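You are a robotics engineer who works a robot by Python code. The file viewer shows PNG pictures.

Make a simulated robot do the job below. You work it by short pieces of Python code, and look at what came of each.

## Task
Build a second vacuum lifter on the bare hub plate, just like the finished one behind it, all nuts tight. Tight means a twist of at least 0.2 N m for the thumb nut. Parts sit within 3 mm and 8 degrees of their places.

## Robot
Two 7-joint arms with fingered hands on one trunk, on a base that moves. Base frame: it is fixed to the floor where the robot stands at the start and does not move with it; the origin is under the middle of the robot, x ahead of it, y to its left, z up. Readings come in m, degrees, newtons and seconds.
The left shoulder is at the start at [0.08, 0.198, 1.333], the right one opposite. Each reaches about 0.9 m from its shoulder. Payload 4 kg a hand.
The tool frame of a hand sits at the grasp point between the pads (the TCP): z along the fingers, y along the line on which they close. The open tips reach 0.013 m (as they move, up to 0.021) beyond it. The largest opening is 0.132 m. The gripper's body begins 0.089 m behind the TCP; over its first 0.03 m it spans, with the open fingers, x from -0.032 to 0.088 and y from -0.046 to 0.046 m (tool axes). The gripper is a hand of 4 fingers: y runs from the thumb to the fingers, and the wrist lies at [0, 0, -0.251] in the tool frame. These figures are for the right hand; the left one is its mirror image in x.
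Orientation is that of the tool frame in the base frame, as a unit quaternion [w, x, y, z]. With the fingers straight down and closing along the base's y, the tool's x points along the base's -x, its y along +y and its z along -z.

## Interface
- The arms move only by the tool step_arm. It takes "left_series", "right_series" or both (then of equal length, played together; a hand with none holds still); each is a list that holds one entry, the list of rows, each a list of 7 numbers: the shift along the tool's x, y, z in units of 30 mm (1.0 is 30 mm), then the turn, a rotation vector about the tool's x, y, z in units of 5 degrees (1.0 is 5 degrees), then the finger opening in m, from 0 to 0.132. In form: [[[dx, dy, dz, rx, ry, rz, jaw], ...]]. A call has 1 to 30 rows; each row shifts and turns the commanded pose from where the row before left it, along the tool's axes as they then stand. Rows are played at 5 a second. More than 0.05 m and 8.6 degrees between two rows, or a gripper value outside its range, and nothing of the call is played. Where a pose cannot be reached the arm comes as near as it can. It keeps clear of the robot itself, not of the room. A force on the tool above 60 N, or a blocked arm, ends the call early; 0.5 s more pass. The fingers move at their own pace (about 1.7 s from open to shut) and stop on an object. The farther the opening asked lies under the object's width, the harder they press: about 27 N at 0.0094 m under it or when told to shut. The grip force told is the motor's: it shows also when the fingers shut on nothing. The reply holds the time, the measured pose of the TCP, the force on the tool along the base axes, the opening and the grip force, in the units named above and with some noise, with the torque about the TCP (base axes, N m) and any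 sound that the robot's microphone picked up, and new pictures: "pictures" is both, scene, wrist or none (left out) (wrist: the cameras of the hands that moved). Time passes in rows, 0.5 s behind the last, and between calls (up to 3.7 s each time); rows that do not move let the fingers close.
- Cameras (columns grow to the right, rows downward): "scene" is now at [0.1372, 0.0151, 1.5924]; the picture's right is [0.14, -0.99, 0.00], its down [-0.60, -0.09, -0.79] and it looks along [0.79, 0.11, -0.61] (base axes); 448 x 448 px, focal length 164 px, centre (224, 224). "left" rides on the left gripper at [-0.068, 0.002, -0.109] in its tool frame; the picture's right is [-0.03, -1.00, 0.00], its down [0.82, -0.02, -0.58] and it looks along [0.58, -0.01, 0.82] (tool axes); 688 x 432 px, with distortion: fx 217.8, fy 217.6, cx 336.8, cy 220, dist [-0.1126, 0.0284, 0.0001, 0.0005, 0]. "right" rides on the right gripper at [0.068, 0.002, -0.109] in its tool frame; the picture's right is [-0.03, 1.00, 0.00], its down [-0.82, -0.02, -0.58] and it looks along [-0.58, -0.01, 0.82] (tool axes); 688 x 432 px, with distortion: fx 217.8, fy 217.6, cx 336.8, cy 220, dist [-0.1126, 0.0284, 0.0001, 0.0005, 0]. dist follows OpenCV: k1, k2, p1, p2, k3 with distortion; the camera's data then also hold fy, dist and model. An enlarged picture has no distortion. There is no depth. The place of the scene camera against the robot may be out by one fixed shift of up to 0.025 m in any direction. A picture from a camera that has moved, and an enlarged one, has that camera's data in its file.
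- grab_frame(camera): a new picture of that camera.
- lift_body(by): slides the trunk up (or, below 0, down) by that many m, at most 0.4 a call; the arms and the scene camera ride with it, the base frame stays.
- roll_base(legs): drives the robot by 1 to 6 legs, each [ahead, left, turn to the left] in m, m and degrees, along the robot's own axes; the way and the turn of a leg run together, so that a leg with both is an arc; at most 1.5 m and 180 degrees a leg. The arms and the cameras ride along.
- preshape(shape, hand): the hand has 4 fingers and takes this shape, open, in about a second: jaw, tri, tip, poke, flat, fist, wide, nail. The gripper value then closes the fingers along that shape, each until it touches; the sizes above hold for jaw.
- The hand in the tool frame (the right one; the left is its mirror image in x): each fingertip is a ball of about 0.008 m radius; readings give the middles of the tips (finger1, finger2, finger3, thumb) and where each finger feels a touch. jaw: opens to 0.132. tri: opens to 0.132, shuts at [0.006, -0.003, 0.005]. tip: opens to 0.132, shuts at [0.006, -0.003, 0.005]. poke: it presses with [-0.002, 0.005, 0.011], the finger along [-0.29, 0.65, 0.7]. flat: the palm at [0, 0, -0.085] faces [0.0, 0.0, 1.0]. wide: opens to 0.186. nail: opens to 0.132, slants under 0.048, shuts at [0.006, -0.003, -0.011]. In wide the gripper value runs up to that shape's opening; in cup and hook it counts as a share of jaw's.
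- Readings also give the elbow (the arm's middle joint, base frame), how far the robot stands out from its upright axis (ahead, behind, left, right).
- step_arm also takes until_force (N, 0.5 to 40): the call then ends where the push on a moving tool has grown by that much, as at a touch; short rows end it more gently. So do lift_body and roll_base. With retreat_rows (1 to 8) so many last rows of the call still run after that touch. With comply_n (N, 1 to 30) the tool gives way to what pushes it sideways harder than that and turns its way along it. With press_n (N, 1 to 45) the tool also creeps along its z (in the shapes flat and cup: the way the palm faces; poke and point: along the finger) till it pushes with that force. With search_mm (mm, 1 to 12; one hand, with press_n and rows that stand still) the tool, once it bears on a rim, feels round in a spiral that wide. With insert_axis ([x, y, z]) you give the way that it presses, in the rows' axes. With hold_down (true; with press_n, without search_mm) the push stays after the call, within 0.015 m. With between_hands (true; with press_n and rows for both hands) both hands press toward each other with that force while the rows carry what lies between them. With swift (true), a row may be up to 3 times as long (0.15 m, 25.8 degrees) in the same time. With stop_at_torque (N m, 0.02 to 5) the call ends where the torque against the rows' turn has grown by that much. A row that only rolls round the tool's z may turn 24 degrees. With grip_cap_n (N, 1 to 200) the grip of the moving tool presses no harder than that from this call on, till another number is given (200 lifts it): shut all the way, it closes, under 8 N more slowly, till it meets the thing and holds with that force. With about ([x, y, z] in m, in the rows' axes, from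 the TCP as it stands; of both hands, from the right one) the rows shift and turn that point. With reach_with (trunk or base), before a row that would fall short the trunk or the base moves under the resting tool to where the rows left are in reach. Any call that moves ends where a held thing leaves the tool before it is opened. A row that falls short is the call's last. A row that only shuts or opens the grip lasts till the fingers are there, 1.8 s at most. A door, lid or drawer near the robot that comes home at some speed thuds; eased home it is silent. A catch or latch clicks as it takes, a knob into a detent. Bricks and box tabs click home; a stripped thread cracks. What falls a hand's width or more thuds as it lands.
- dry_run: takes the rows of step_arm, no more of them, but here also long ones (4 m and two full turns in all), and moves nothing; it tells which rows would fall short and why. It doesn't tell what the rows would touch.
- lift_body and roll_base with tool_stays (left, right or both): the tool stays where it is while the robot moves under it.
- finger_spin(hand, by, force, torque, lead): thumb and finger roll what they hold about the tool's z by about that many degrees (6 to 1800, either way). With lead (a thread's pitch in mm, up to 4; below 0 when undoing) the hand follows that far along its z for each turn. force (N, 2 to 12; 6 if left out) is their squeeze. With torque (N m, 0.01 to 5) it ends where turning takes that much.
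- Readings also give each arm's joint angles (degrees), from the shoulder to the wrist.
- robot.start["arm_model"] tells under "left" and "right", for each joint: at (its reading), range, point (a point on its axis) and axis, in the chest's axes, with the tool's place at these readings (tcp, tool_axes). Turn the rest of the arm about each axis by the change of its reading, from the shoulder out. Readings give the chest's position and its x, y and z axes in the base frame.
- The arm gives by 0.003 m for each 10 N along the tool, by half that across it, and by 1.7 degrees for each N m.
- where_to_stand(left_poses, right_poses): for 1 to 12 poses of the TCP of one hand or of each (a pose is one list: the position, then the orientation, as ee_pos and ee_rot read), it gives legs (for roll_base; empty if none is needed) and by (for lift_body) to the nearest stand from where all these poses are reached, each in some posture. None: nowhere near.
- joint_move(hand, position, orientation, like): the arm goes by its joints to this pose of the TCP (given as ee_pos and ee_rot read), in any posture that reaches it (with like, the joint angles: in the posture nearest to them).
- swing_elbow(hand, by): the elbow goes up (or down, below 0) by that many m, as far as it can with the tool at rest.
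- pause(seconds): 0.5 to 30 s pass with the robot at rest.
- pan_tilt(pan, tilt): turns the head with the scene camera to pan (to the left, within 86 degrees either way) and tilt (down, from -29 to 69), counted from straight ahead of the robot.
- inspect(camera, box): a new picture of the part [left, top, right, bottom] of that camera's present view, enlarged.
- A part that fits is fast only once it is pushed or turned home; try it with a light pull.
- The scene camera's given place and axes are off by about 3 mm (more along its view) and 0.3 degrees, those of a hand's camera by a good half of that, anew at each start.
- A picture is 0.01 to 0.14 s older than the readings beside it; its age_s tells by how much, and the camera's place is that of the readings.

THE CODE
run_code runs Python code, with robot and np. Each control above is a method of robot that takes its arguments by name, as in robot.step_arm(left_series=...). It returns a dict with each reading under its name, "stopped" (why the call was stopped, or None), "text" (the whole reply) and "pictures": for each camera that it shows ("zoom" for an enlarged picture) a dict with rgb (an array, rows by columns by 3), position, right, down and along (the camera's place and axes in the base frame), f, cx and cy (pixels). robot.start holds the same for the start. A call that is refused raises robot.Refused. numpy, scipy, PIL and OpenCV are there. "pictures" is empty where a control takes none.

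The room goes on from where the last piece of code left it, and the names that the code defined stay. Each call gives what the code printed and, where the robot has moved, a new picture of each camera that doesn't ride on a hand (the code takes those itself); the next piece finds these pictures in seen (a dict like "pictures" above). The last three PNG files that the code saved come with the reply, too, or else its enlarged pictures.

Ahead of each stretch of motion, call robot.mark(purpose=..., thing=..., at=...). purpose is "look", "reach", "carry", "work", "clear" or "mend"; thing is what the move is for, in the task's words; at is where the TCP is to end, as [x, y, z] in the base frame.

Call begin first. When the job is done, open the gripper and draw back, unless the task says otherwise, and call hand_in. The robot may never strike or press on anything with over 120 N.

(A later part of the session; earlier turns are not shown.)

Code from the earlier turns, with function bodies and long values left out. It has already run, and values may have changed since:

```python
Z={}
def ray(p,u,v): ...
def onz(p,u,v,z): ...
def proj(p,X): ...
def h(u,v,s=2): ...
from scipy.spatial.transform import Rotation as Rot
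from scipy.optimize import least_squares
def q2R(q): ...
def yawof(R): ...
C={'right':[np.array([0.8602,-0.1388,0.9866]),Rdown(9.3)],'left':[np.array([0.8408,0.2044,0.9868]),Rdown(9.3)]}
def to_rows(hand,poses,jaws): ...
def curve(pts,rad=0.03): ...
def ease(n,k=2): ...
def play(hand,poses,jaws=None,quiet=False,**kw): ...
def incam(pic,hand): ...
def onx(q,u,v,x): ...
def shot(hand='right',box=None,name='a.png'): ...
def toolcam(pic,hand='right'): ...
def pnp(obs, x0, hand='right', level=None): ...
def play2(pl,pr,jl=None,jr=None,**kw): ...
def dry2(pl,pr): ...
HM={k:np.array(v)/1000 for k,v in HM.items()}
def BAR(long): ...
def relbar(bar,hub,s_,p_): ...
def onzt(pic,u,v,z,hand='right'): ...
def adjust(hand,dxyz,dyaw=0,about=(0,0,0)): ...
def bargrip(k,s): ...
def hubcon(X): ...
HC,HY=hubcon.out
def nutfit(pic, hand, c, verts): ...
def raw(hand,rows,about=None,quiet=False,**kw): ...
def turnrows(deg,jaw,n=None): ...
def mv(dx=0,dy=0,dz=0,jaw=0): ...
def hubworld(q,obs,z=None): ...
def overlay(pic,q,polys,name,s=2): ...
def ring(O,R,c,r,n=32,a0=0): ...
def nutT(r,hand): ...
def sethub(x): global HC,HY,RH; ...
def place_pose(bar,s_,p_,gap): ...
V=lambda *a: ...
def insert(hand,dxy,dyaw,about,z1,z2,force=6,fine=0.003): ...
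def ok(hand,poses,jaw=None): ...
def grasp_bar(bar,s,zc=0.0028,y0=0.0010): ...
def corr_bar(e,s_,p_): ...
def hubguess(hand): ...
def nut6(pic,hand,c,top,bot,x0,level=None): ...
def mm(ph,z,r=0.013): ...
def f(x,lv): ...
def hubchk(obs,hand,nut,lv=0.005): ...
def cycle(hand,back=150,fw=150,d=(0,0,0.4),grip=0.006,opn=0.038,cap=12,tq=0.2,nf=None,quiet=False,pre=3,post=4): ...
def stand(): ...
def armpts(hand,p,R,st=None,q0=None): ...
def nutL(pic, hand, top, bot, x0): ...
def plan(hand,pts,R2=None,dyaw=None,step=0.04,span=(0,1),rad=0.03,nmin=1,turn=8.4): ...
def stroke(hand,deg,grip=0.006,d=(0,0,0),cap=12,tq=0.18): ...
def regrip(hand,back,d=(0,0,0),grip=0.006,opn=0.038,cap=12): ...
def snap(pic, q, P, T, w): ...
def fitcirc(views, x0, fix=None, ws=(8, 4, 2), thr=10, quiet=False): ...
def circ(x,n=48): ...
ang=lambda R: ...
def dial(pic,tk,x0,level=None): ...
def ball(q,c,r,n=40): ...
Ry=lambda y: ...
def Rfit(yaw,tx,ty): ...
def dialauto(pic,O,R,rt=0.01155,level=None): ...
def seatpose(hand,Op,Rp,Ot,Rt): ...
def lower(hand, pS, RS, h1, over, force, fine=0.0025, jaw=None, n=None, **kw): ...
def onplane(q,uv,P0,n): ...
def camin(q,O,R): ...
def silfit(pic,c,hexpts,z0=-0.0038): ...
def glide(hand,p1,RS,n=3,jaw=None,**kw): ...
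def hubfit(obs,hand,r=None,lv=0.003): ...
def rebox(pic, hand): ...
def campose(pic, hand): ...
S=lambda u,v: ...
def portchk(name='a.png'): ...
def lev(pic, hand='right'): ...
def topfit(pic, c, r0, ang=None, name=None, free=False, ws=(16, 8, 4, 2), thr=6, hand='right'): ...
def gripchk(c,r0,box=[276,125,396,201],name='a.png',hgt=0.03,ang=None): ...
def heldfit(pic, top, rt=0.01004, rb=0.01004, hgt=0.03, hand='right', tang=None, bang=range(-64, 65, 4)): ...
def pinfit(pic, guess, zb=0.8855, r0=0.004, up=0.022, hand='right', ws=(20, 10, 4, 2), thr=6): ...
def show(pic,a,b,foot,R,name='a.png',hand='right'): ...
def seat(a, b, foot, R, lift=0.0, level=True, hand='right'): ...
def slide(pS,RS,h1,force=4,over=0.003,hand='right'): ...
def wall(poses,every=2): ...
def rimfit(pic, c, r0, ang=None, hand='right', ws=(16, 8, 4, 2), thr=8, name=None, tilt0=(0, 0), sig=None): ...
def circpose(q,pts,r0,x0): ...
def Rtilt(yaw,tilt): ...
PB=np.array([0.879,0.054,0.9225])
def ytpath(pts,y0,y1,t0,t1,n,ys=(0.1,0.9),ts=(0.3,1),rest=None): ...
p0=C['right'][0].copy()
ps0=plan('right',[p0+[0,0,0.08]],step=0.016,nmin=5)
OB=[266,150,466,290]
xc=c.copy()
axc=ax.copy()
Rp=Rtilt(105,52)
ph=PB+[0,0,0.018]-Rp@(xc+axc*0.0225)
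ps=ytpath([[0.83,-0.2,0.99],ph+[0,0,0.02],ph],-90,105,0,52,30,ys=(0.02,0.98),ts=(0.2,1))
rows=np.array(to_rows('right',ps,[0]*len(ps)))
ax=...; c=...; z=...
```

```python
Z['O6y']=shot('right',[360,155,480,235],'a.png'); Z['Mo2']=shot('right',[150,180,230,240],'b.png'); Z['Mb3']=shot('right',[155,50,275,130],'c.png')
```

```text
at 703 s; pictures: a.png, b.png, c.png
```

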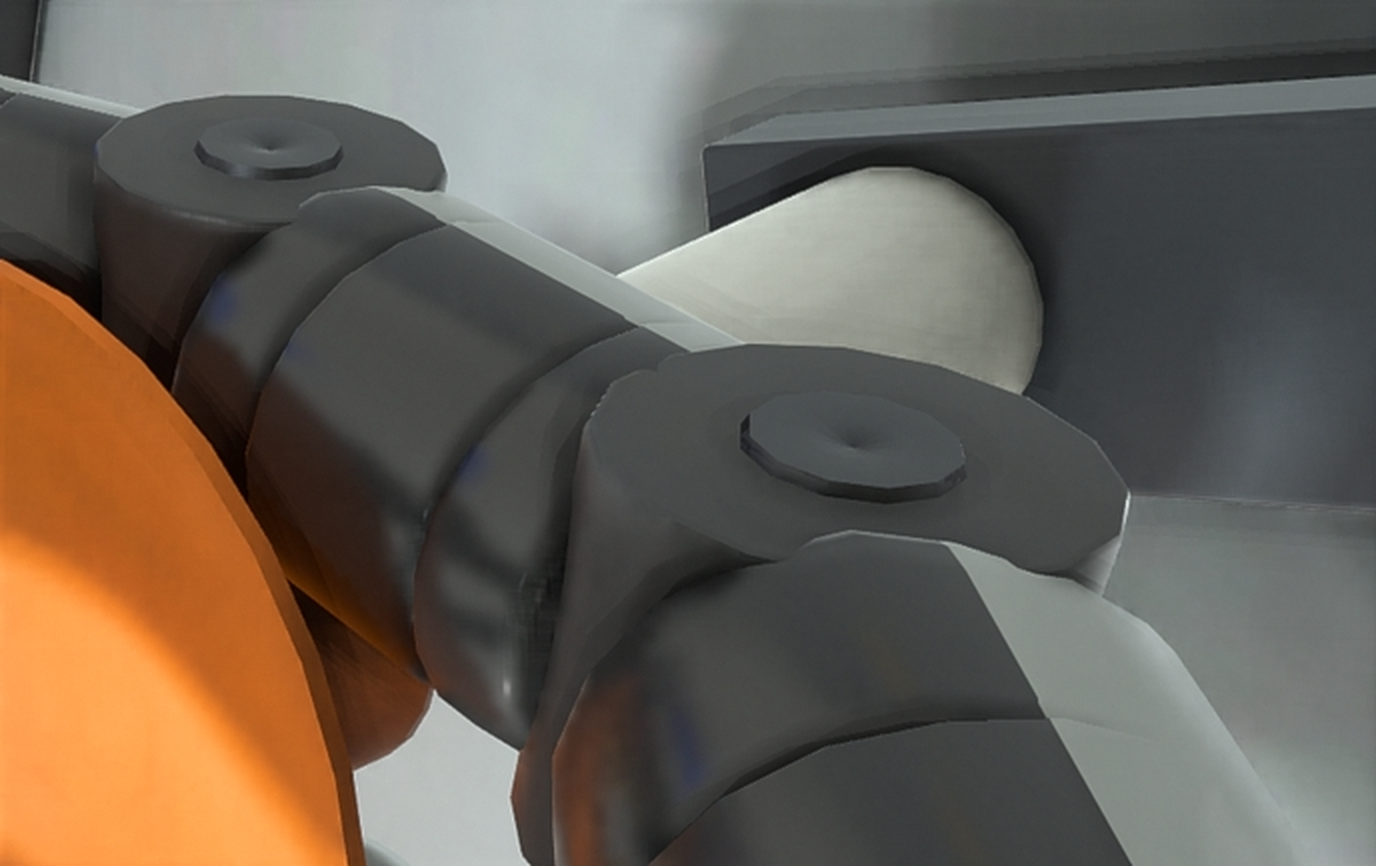

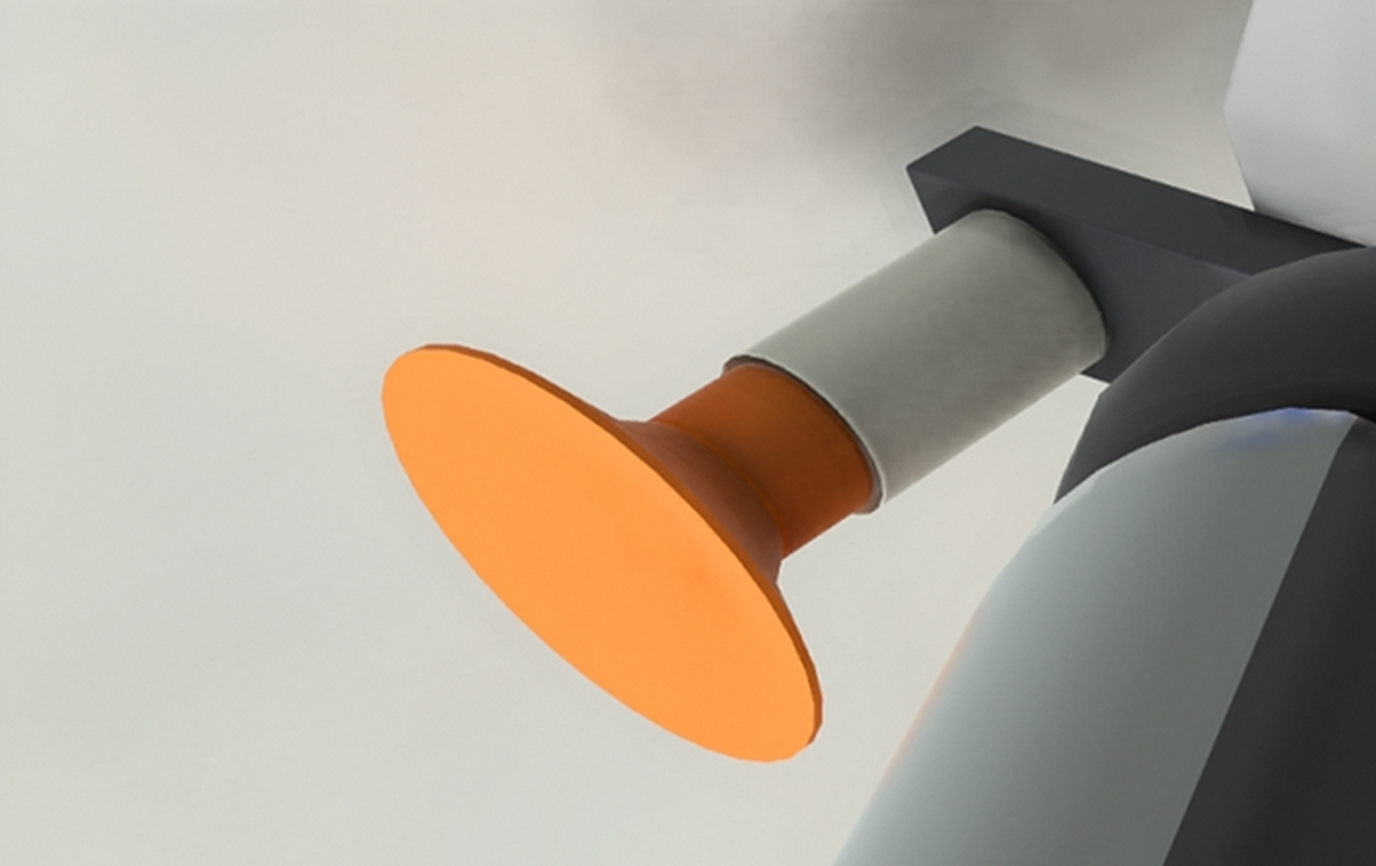

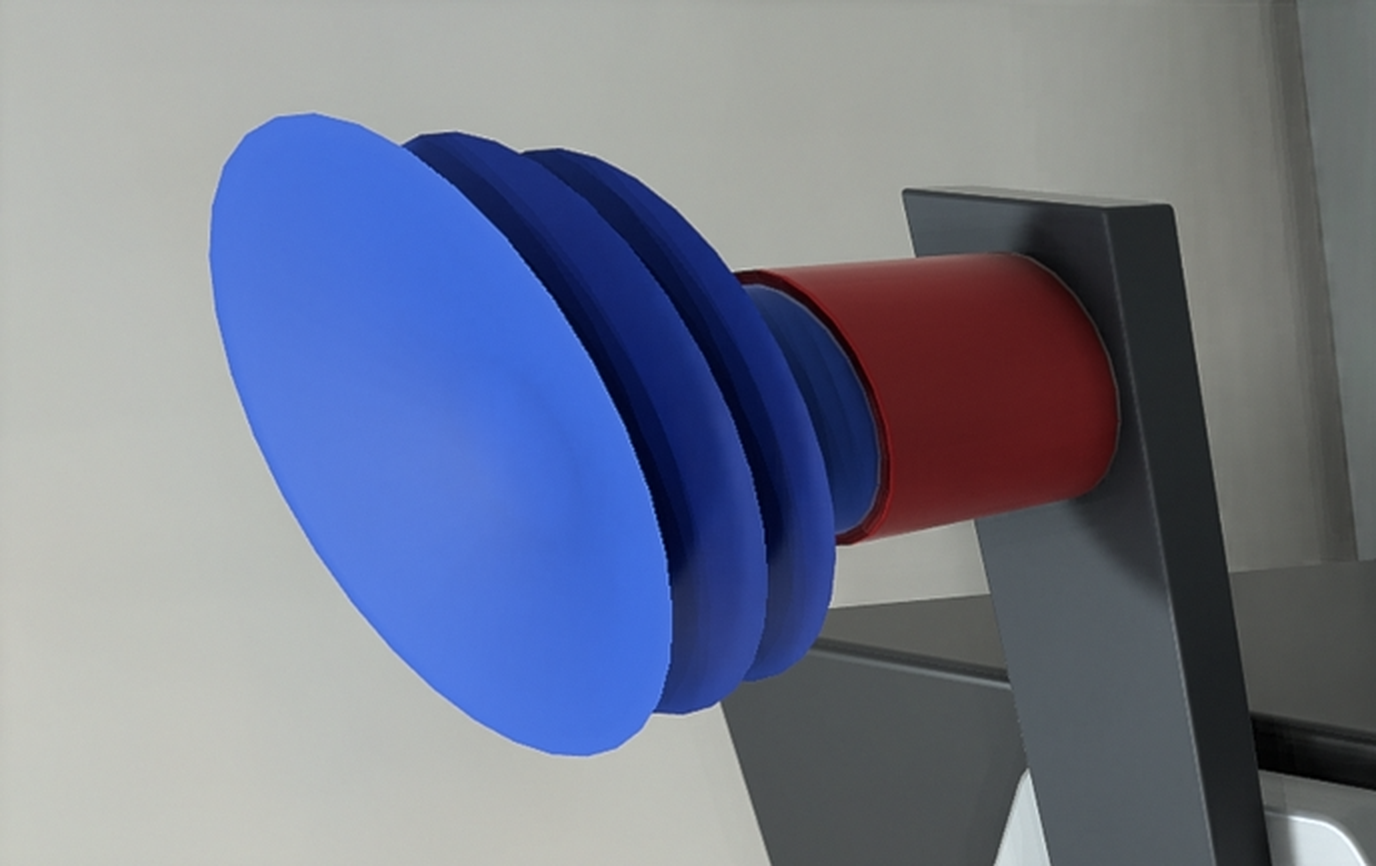

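```python
def stackfit(pic,edges,x0,dims,free,hand='right',name=None,q=None):
    # edges: (key of radius, key of height, picks); coaxial circles; x0: origin and the axis' two lean angles (axis = up the stack)
    q=q or toolcam(pic,hand); an=np.radians(np.arange(0,360,1.)); U=np.stack([np.cos(an),np.sin(an),0*an],1); d=dict(dims)
    Rm=lambda x:Rot.from_rotvec([-x[4],x[3],0]).as_matrix()
    def C_(x,rk,hk):
        d.update(zip(free,x[5:])); return x[:3]+(d[rk]*U+[0,0,d[hk]])@Rm(x).T
    def f(x):
        out=[]
        for rk,hk,pts in edges:
            P=proj(q,C_(x,rk,hk)); uv=np.array([h(*p_) for p_ in pts]); k=np.linalg.norm(uv[:,None]-P[None],axis=2).argmin(1)
            t=P[(k+1)%360]-P[k-1]; t/=np.linalg.norm(t,axis=1)[:,None]; e=uv-P[k]; out.append(e[:,0]*t[:,1]-e[:,1]*t[:,0])
        return np.concatenate(out)
    s=least_squares(f,np.r_[x0,[d[k] for k in free]],x_scale=[.001]*3+[.02]*2+[.001]*len(free)); x=s.x; f(x)
    print('origin',(x[:3]*1000).round(2),'axis',Rm(x)[:,2].round(3),{k:round(d[k]*1000,2) for k in free},'rms',np.sqrt(np.mean(s.fun**2)).round(2))
    if name: overlay(pic,q,[(C_(x,rk,hk)[::5],(0,255,0)) for rk,hk,_ in edges],name)
    return x[:3],Rm(x),d
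y=Z['Mo2']; q=toolcam(y)
edges=[('R','0',[(383,400),(395,358),(425,348),(470,352),(540,385),(620,435),(700,505),(770,590),(808,670),(812,730),(795,755),(765,761),(700,743),(620,700),(540,638),(460,555),(405,470)]),
 ('rs','H',[(735,368),(765,367),(800,386),(840,425),(868,470),(871,500)]),
 ('rp','H',[(726,364),(745,355),(790,371),(835,409),(872,460),(882,495),(865,513)]),
 ('rp','Hb',[(975,211),(1000,210),(1050,240),(1090,290),(1107,330),(1104,355)]),
 ('rs','Hn',[(655,420),(690,432),(735,468),(770,515),(783,550)])]
d0=q['along']; c0=q['position']+ray(q,*h(600,555))[1]*0.27 if isinstance(ray(q,*h(600,555)),tuple) else q['position']+ray(q,*h(600,555))/np.linalg.norm(ray(q,*h(600,555)))*0.27
dv=(c0-q['position'])/0.27; a0=0.42*dv+0.9*(0.8*q['right']-0.6*q['down']); a0/=np.linalg.norm(a0); rv=np.cross([0,0,1],a0); rv=rv/np.linalg.norm(rv)*np.arccos(a0[2])
class _D(dict):
    def __getitem__(s,k): return dict.__getitem__(s,'H')+0.03 if k=='Hb' else dict.__getitem__(s,k)
for free in (['R','H','rs','Hn','Hb'],):
    o_,R_,d_=stackfit(y,edges,np.r_[c0,rv[1],-rv[0]],{'0':0,'R':0.025,'H':0.0225,'rs':0.009,'rp':0.01,'Hb':0.0525,'Hn':0.01},free,name='b.png')
y=Z['Mb3']; q=toolcam(y)
edges=[('R','0',[(210,250),(222,170),(275,117),(315,113),(400,145),(500,230),(600,360),(655,490),(670,600),(660,700),(620,748),(585,756),(490,722),(380,620),(290,500),(235,380)]),
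 ('r1','h1',[(420,135),(455,131),(520,153),(600,215),(690,330),(750,460),(766,560),(755,655),(720,703),(685,714)]),
 ('r1','h2',[(530,151),(560,149),(640,185),(730,270),(800,390),(833,500),(830,600),(805,660),(765,680)]),
 ('rp','H',[(745,271),(790,275),(840,325),(880,400),(890,470),(880,520),(850,544)]),
 ('rp','Hb',[(1010,252),(1060,275),(1100,335),(1119,410),(1110,470),(1085,495)])]
dv=ray(q,*h(440,435)); dv=dv[1] if isinstance(dv,tuple) else dv; dv=dv/np.linalg.norm(dv); c0=q['position']+dv*0.14
a0=0.55*dv+0.83*(0.85*q['right']-0.4*q['down']); a0/=np.linalg.norm(a0); rv=np.cross([0,0,1],a0); rv=rv/np.linalg.norm(rv)*np.arccos(a0[2])
o_,R_,d_=stackfit(y,edges,np.r_[c0,rv[1],-rv[0]],{'0':0,'R':0.02,'H':0.033,'r1':0.019,'rp':0.01,'Hb':0.063,'h1':0.008,'h2':0.016},['R','H','r1','h1','h2','Hb'],name='c.png')
```

```text
origin [ -97.13 -222.34  134.23] axis [0.373 0.811 0.45 ] {'R': np.float64(-25.77), 'H': np.float64(22.03), 'rs': np.float64(-8.9), 'Hn': np.float64(11.3), 'Hb': np.float64(50.04)} rms 1.0
origin [  71.66  107.04 -276.15] axis [0.055 0.375 0.925] {'R': np.float64(-20.0), 'H': np.float64(-33.17), 'r1': np.float64(-18.64), 'h1': np.float64(-10.15), 'h2': np.float64(-16.97), 'Hb': np.float64(-63.16)} rms 2.03
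at 703 s; pictures: b.png, c.png
```

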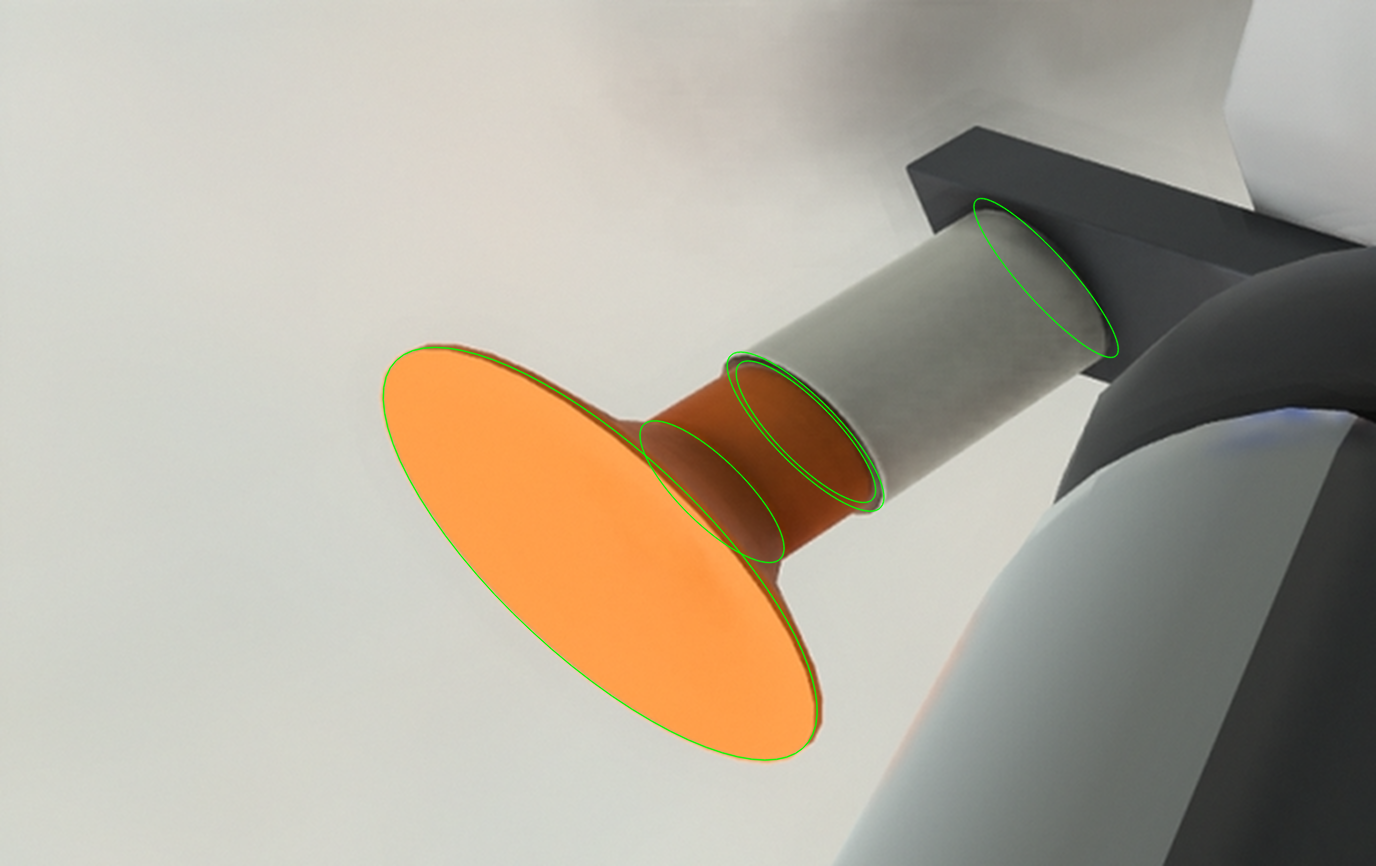

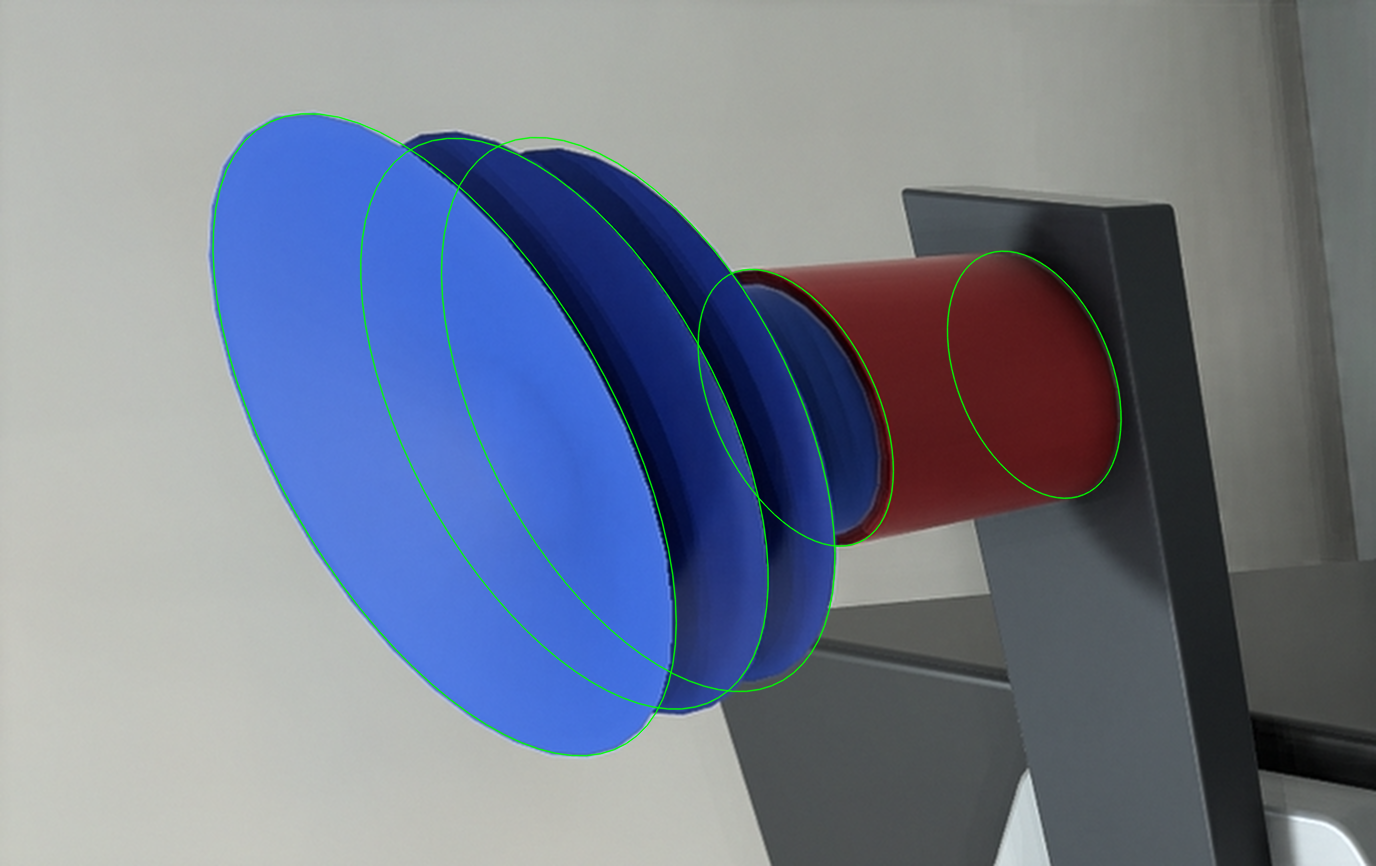

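```python
y=Z['Mo2']; q=toolcam(y)
edges=[('R','0',[(383,400),(395,358),(425,348),(470,352),(540,385),(620,435),(700,505),(770,590),(808,670),(812,730),(795,755),(765,761),(700,743),(620,700),(540,638),(460,555),(405,470)]),
 ('rs','H',[(735,368),(765,367),(800,386),(840,425),(868,470),(871,500)]),
 ('rp','H',[(726,364),(745,355),(790,371),(835,409),(872,460),(882,495),(865,513)]),
 ('rp','Hb',[(975,211),(1000,210),(1050,240),(1090,290),(1107,330),(1104,355)]),
 ('rs','Hn',[(655,420),(690,432),(735,468),(770,515),(783,550)])]
c0=V(-97.13,-222.34,134.23); dv=c0-q['position']; dv/=np.linalg.norm(dv); a0=np.array([0.373,0.811,0.45]); a0=a0-2*(a0@dv)*dv
rv=np.cross([0,0,1],a0); rv=rv/np.linalg.norm(rv)*np.arccos(a0[2])
o_,R_,d_=stackfit(y,edges,np.r_[c0,rv[1],-rv[0]],{'0':0,'R':0.025,'H':0.0225,'rs':0.009,'rp':0.01,'Hb':0.0525,'Hn':0.01},['R','H','rs','Hn','Hb'],name='b.png')
Z['O6x']=shot('right',[316,165,416,275],'a.png')
```

```text
origin [ -93.05 -217.06  126.83] axis [0.051 0.371 0.927] {'R': np.float64(25.13), 'H': np.float64(22.85), 'rs': np.float64(8.97), 'Hn': np.float64(11.93), 'Hb': np.float64(53.29)} rms 0.68
at 703 s; pictures: b.png, a.png
```

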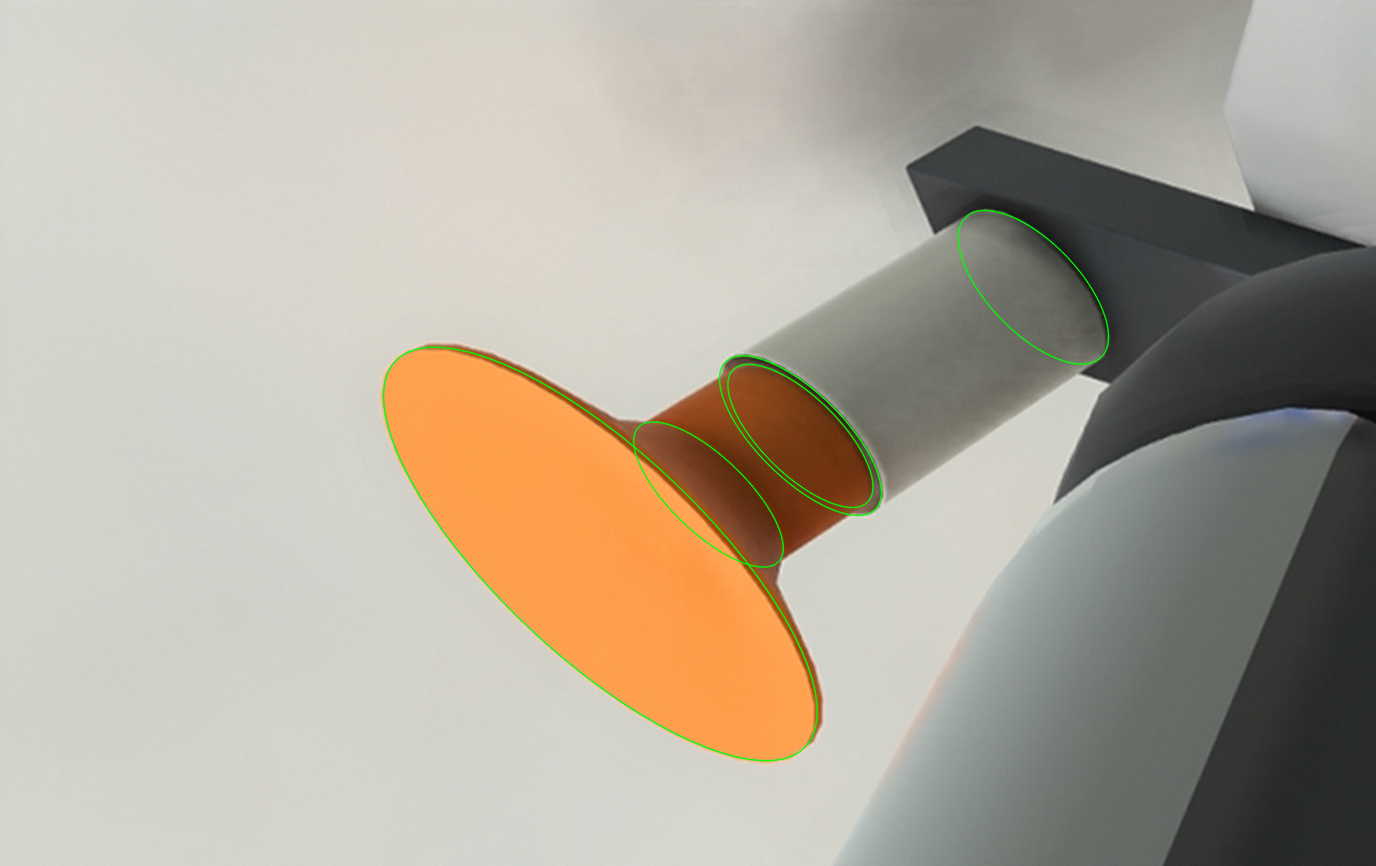

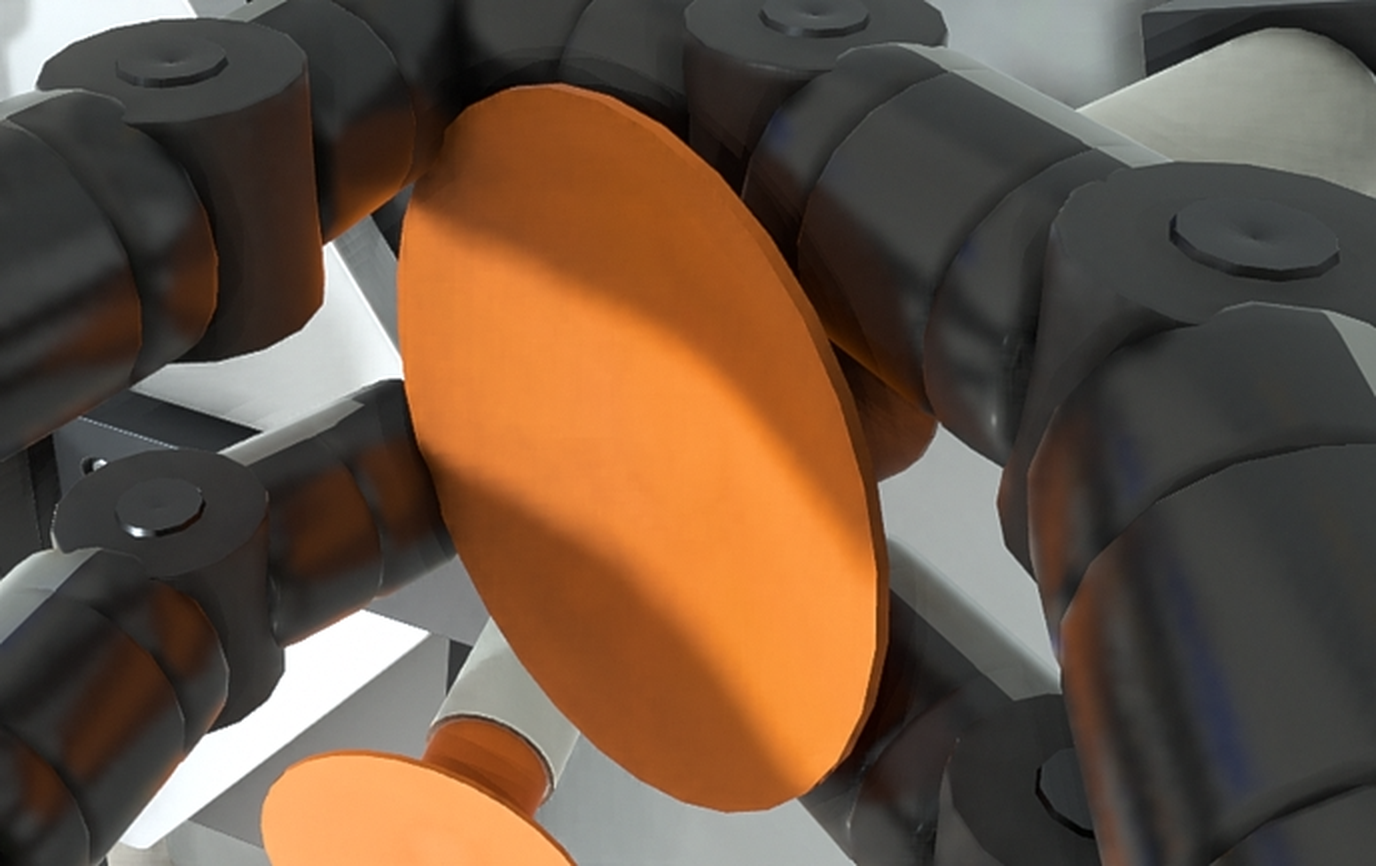

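```python
def cupfit(pic,c,ax,r0=0.025,th=0.001,H=0.0226,ang=None,ws=(10,5,3,2),thr=8,name=None,hand='right',extra=()):
    # outline of a rim of thickness th: gives the centre of its top and the axis (down the stem) in the tool frame
    q=toolcam(pic,hand); an=np.radians(np.arange(0,360,2) if ang is None else np.array(ang,float))
    U=np.stack([np.cos(an),np.sin(an),0*an],1); T=np.stack([-np.sin(an),np.cos(an),0*an],1)
    rv=np.cross([0,0,1],ax); n=np.linalg.norm(rv); rv=rv/n*np.arctan2(n,ax[2]) if n>1e-9 else rv; x=np.r_[c,rv[1],-rv[0]]
    Rm=lambda x:Rot.from_rotvec([-x[4],x[3],0]).as_matrix()
    def P(x):
        R=Rm(x); W=U@R.T; p=x[:3]+r0*W; return p+np.outer((((q['position']-p)*W).sum(1)>0)*th,R[:,2])
    for w in ws:
        e=snap(pic,q,P(x),T@Rm(x).T,w)
        s=least_squares(lambda x:((proj(q,P(x))-e[0])*e[1]).sum(1)[e[2]>thr],x,x_scale=[.001]*3+[.01]*2,loss='cauchy',f_scale=max(0.5,w/4)); x=s.x
    R=Rm(x); end=x[:3]+R[:,2]*H
    print('rim',(x[:3]*1000).round(2),'lean',np.degrees(x[3:]).round(2),'stem end',(end*1000).round(2),'median px',np.median(np.abs(s.fun)).round(2),len(s.fun))
    if name: overlay(pic,q,[(P(x),(0,255,0)),(ring(end,R,[0,0,0],0.009),(0,255,255))]+list(extra),name)
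    return x[:3],R[:,2],end
print('level cup on the tray, as a check:'); c_,a_,e_=cupfit(Z['O2z'],V(1.5,0.8,5.7),np.array([0,0,1.])); print(campose(Z['O2z'],'right')[1]@a_)
c,ax,end=cupfit(Z['O6x'],c,ax,name='a.png')
y=Z['O6y']; q,p,R=lev(y); print('axis world',R@ax,'stem end world',p+R@end,p)
pts=[(870,167),(910,167),(960,184),(1010,232),(1036,280),(1043,325),(1036,365),(1024,392)]
def arcfit(q,pts,r0,z0,x0):
    P=np.array([onz(q,*h(*u),z0) for u in pts]); s=least_squares(lambda x:np.linalg.norm(P[:,:2]-x,axis=1)-r0,x0,x_scale=0.001); return np.r_[s.x,z0],np.abs(s.fun).max()*1000
for zb in(0.8835,0.8845,0.8855):
    ft,e=arcfit(q,pts,0.01,zb-p[2],PB[:2]-p[:2]); print(zb,ft+p,e)
Z['O6w']=shot('right',[470,30,688,230],'b.png')
```

```text
level cup on the tray, as a check:
rim [1.3  0.77 5.61] lean [-0.27 -0.22] stem end [ 1.2   0.69 28.21] median px 0.02 180
[-0.0001 -0.0023 -1.    ]
rim [ -0.17   9.34 -17.99] lean [-2.06 55.93] stem end [-0.86 28.05 -5.34] median px 0.19 175
axis world [-0.0723  0.0119 -0.9973] stem end world [0.879  0.052  0.9423] [0.9    0.0566 0.9612]
0.8835 [0.8789 0.0524 0.8835] 0.17744552997578378
0.8845 [0.8786 0.0519 0.8845] 0.1577258073110852
0.8855 [0.8783 0.0514 0.8855] 0.1381281038800603
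at 703 s; pictures: a.png, b.png
```

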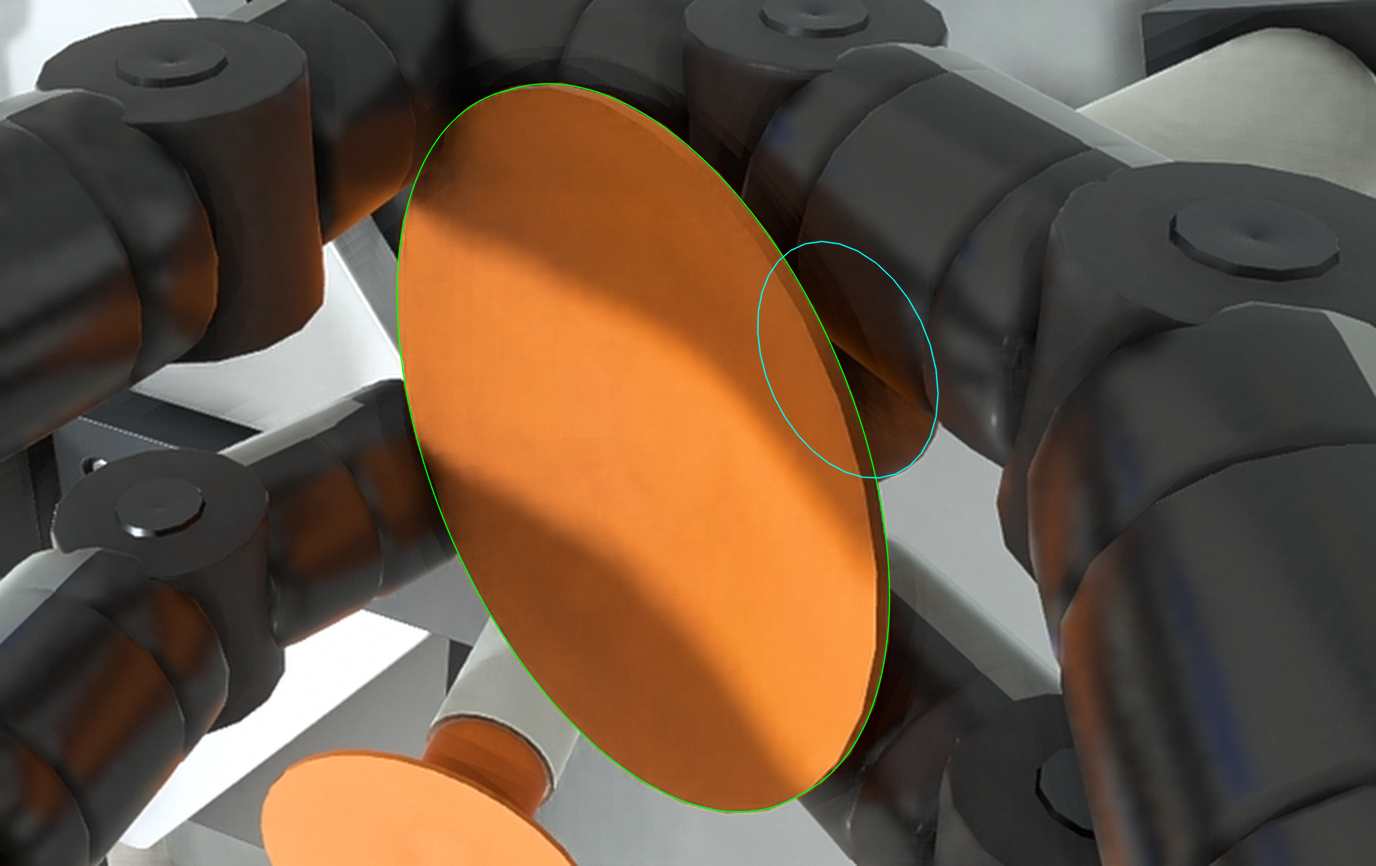

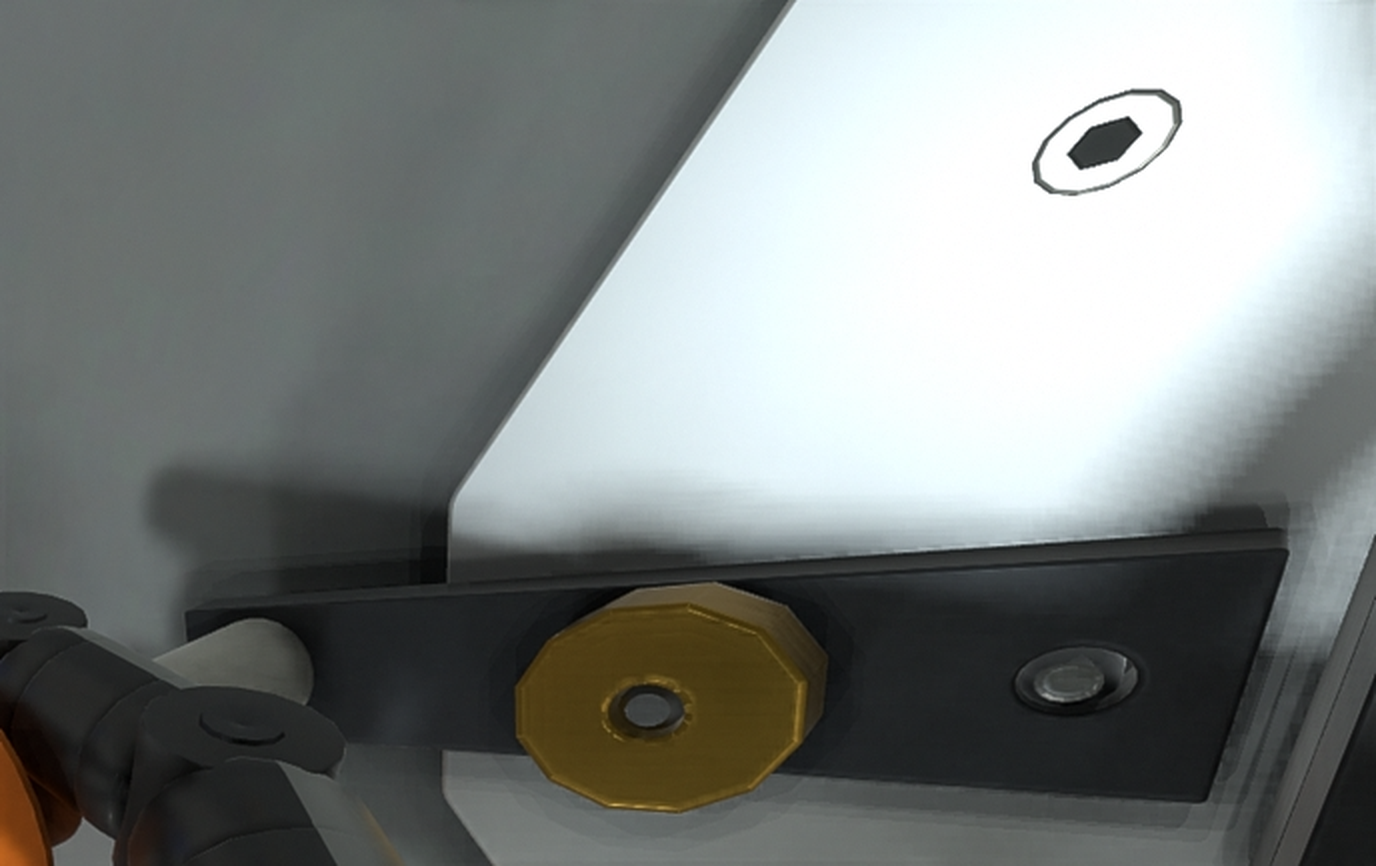

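```python
def hubfit(obs,hand,lv=0.002,ly=None):
    p,R=campose(obs[0][0],hand); qs={id(o[0]):toolcam(o[0],hand) for o in obs}
    def Rm(x): return R.T@Rot.from_rotvec([x[4],x[5],0]).as_matrix()@Rot.from_euler('z',x[3]).as_matrix()
    def f(x):
        Rr=Rm(x); e=np.concatenate([proj(qs[id(pp)],x[:3]+Rr@np.array(X))[0]-h(u,v) for pp,X,u,v in obs]); return np.r_[e,x[4:6]/lv]
    s=least_squares(f,np.r_[R.T@(HC-p),np.radians(HY),0,0],x_scale=[.001]*3+[.01]*3)
    print('hub world',(p+R@s.x[:3]).round(4),'yaw,tilt',np.degrees(s.x[3:]).round(2),'rms',np.sqrt(np.mean(s.fun**2)).round(2))
    return s.x[:3],Rm(s.x)
w_=Z['O6w']; O,Rh=hubfit([(w_,HM['sB'],647,708),(w_,HM['pB'],1068,681),(w_,HM['scrB'],1104,142)],'right')
qh=camin(toolcam(y),O,Rh); ft,e=arcfit(qh,pts,0.01,0.010,[0.113,0]); print('spacer foot in hub',ft*1000,e,'stem end in hub',Rh.T@(end-O)*1000)
w5=Z['W5']; O5,Rh5=hubfit([(w5,HM['sB'],725,134),(w5,HM['pB'],751,57),(w5,HM['scrB'],625,26),(w5,HM['sL'],1011,63),(w5,HM['pL'],927,34)],'right')
print('pin foot in hub, earlier view',onz(camin(toolcam(Z['W5z']),O5,Rh5),*h(704,311),0.010)*1000)
```

```text
hub world [ 0.7846 -0.0105  0.8747] yaw,tilt [33.28  0.    0.01] rms 0.16
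spacer foot in hub [112.6911   0.4957  10.    ] 0.15346309552512552 stem end in hub [113.2145   0.3452  67.6106]
hub world [ 0.7847 -0.0091  0.8754] yaw,tilt [33.39  0.01  0.  ] rms 0.24
pin foot in hub, earlier view [112.8172   0.7164  10.    ]
at 703 s; pictures: none, as the robot has not moved
```

```python
pinH=V(112.8,0.65,48); pc,Rc=C['right']; dn=-Rh[:,2]; rv=np.cross(ax,dn); print(np.degrees(rv)); dR=Rot.from_rotvec(rv*0.75).as_matrix()
tgt=O+Rh@(pinH+[0,0,0.003]); p1=pc+R@(tgt-dR@end); R1=Rc@dR
ps=plan('right',[p1],R1,step=0.006,nmin=4)
r=play('right',ps+[ps[-1]])
def forkchk(c,ax):
    zc=shot('right',[316,165,416,275],'a.png'); c,ax,end=cupfit(zc,c,ax,name='a.png')
    y=shot('right',[360,130,560,260],'b.png'); return zc,y,c,ax,end
zc,y,c,ax,end=forkchk(c,ax); Z['O7']=shot('right',None,'c.png')
```

```text
[ 3.8292  1.0504 -1.3453]
t=704.1 right pos [0.8995 0.059  0.9446] d(mm) [1.4 0.2 0.9] yaw 106.46 drot [ 0.22 -0.33 -0.16] F [0.2, 0.9, 0.0] T [-0.03, 0.01, 0.02] open 0.0001 grip 12.3 stopped None
    right_fingertips: [[0.0192, 0.0055, 0.0057], [-0.0184, 0.004, 0.0042], [-0.0177, -0.0057, 0.0033], [0.0186, -0.0064, 0.0054]]
    right_touch: [-, [-0.0123, 0.019, -0.0118], -, -]
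    right_joint angles: [-40.9, -13.5, 37.9, 68.6, 125.3, 59.2, 32.3]
    right joints allow a turn about the tool's z of: [140.0, -230.0]
    chest position: [0.3521, -0.0923, 1.4093]
rim [ -0.18   9.33 -17.97] lean [-2.09 55.93] stem end [-0.88 28.05 -5.32] median px 0.16 175
at 704 s; pictures: scene, a.png, b.png, c.png
```

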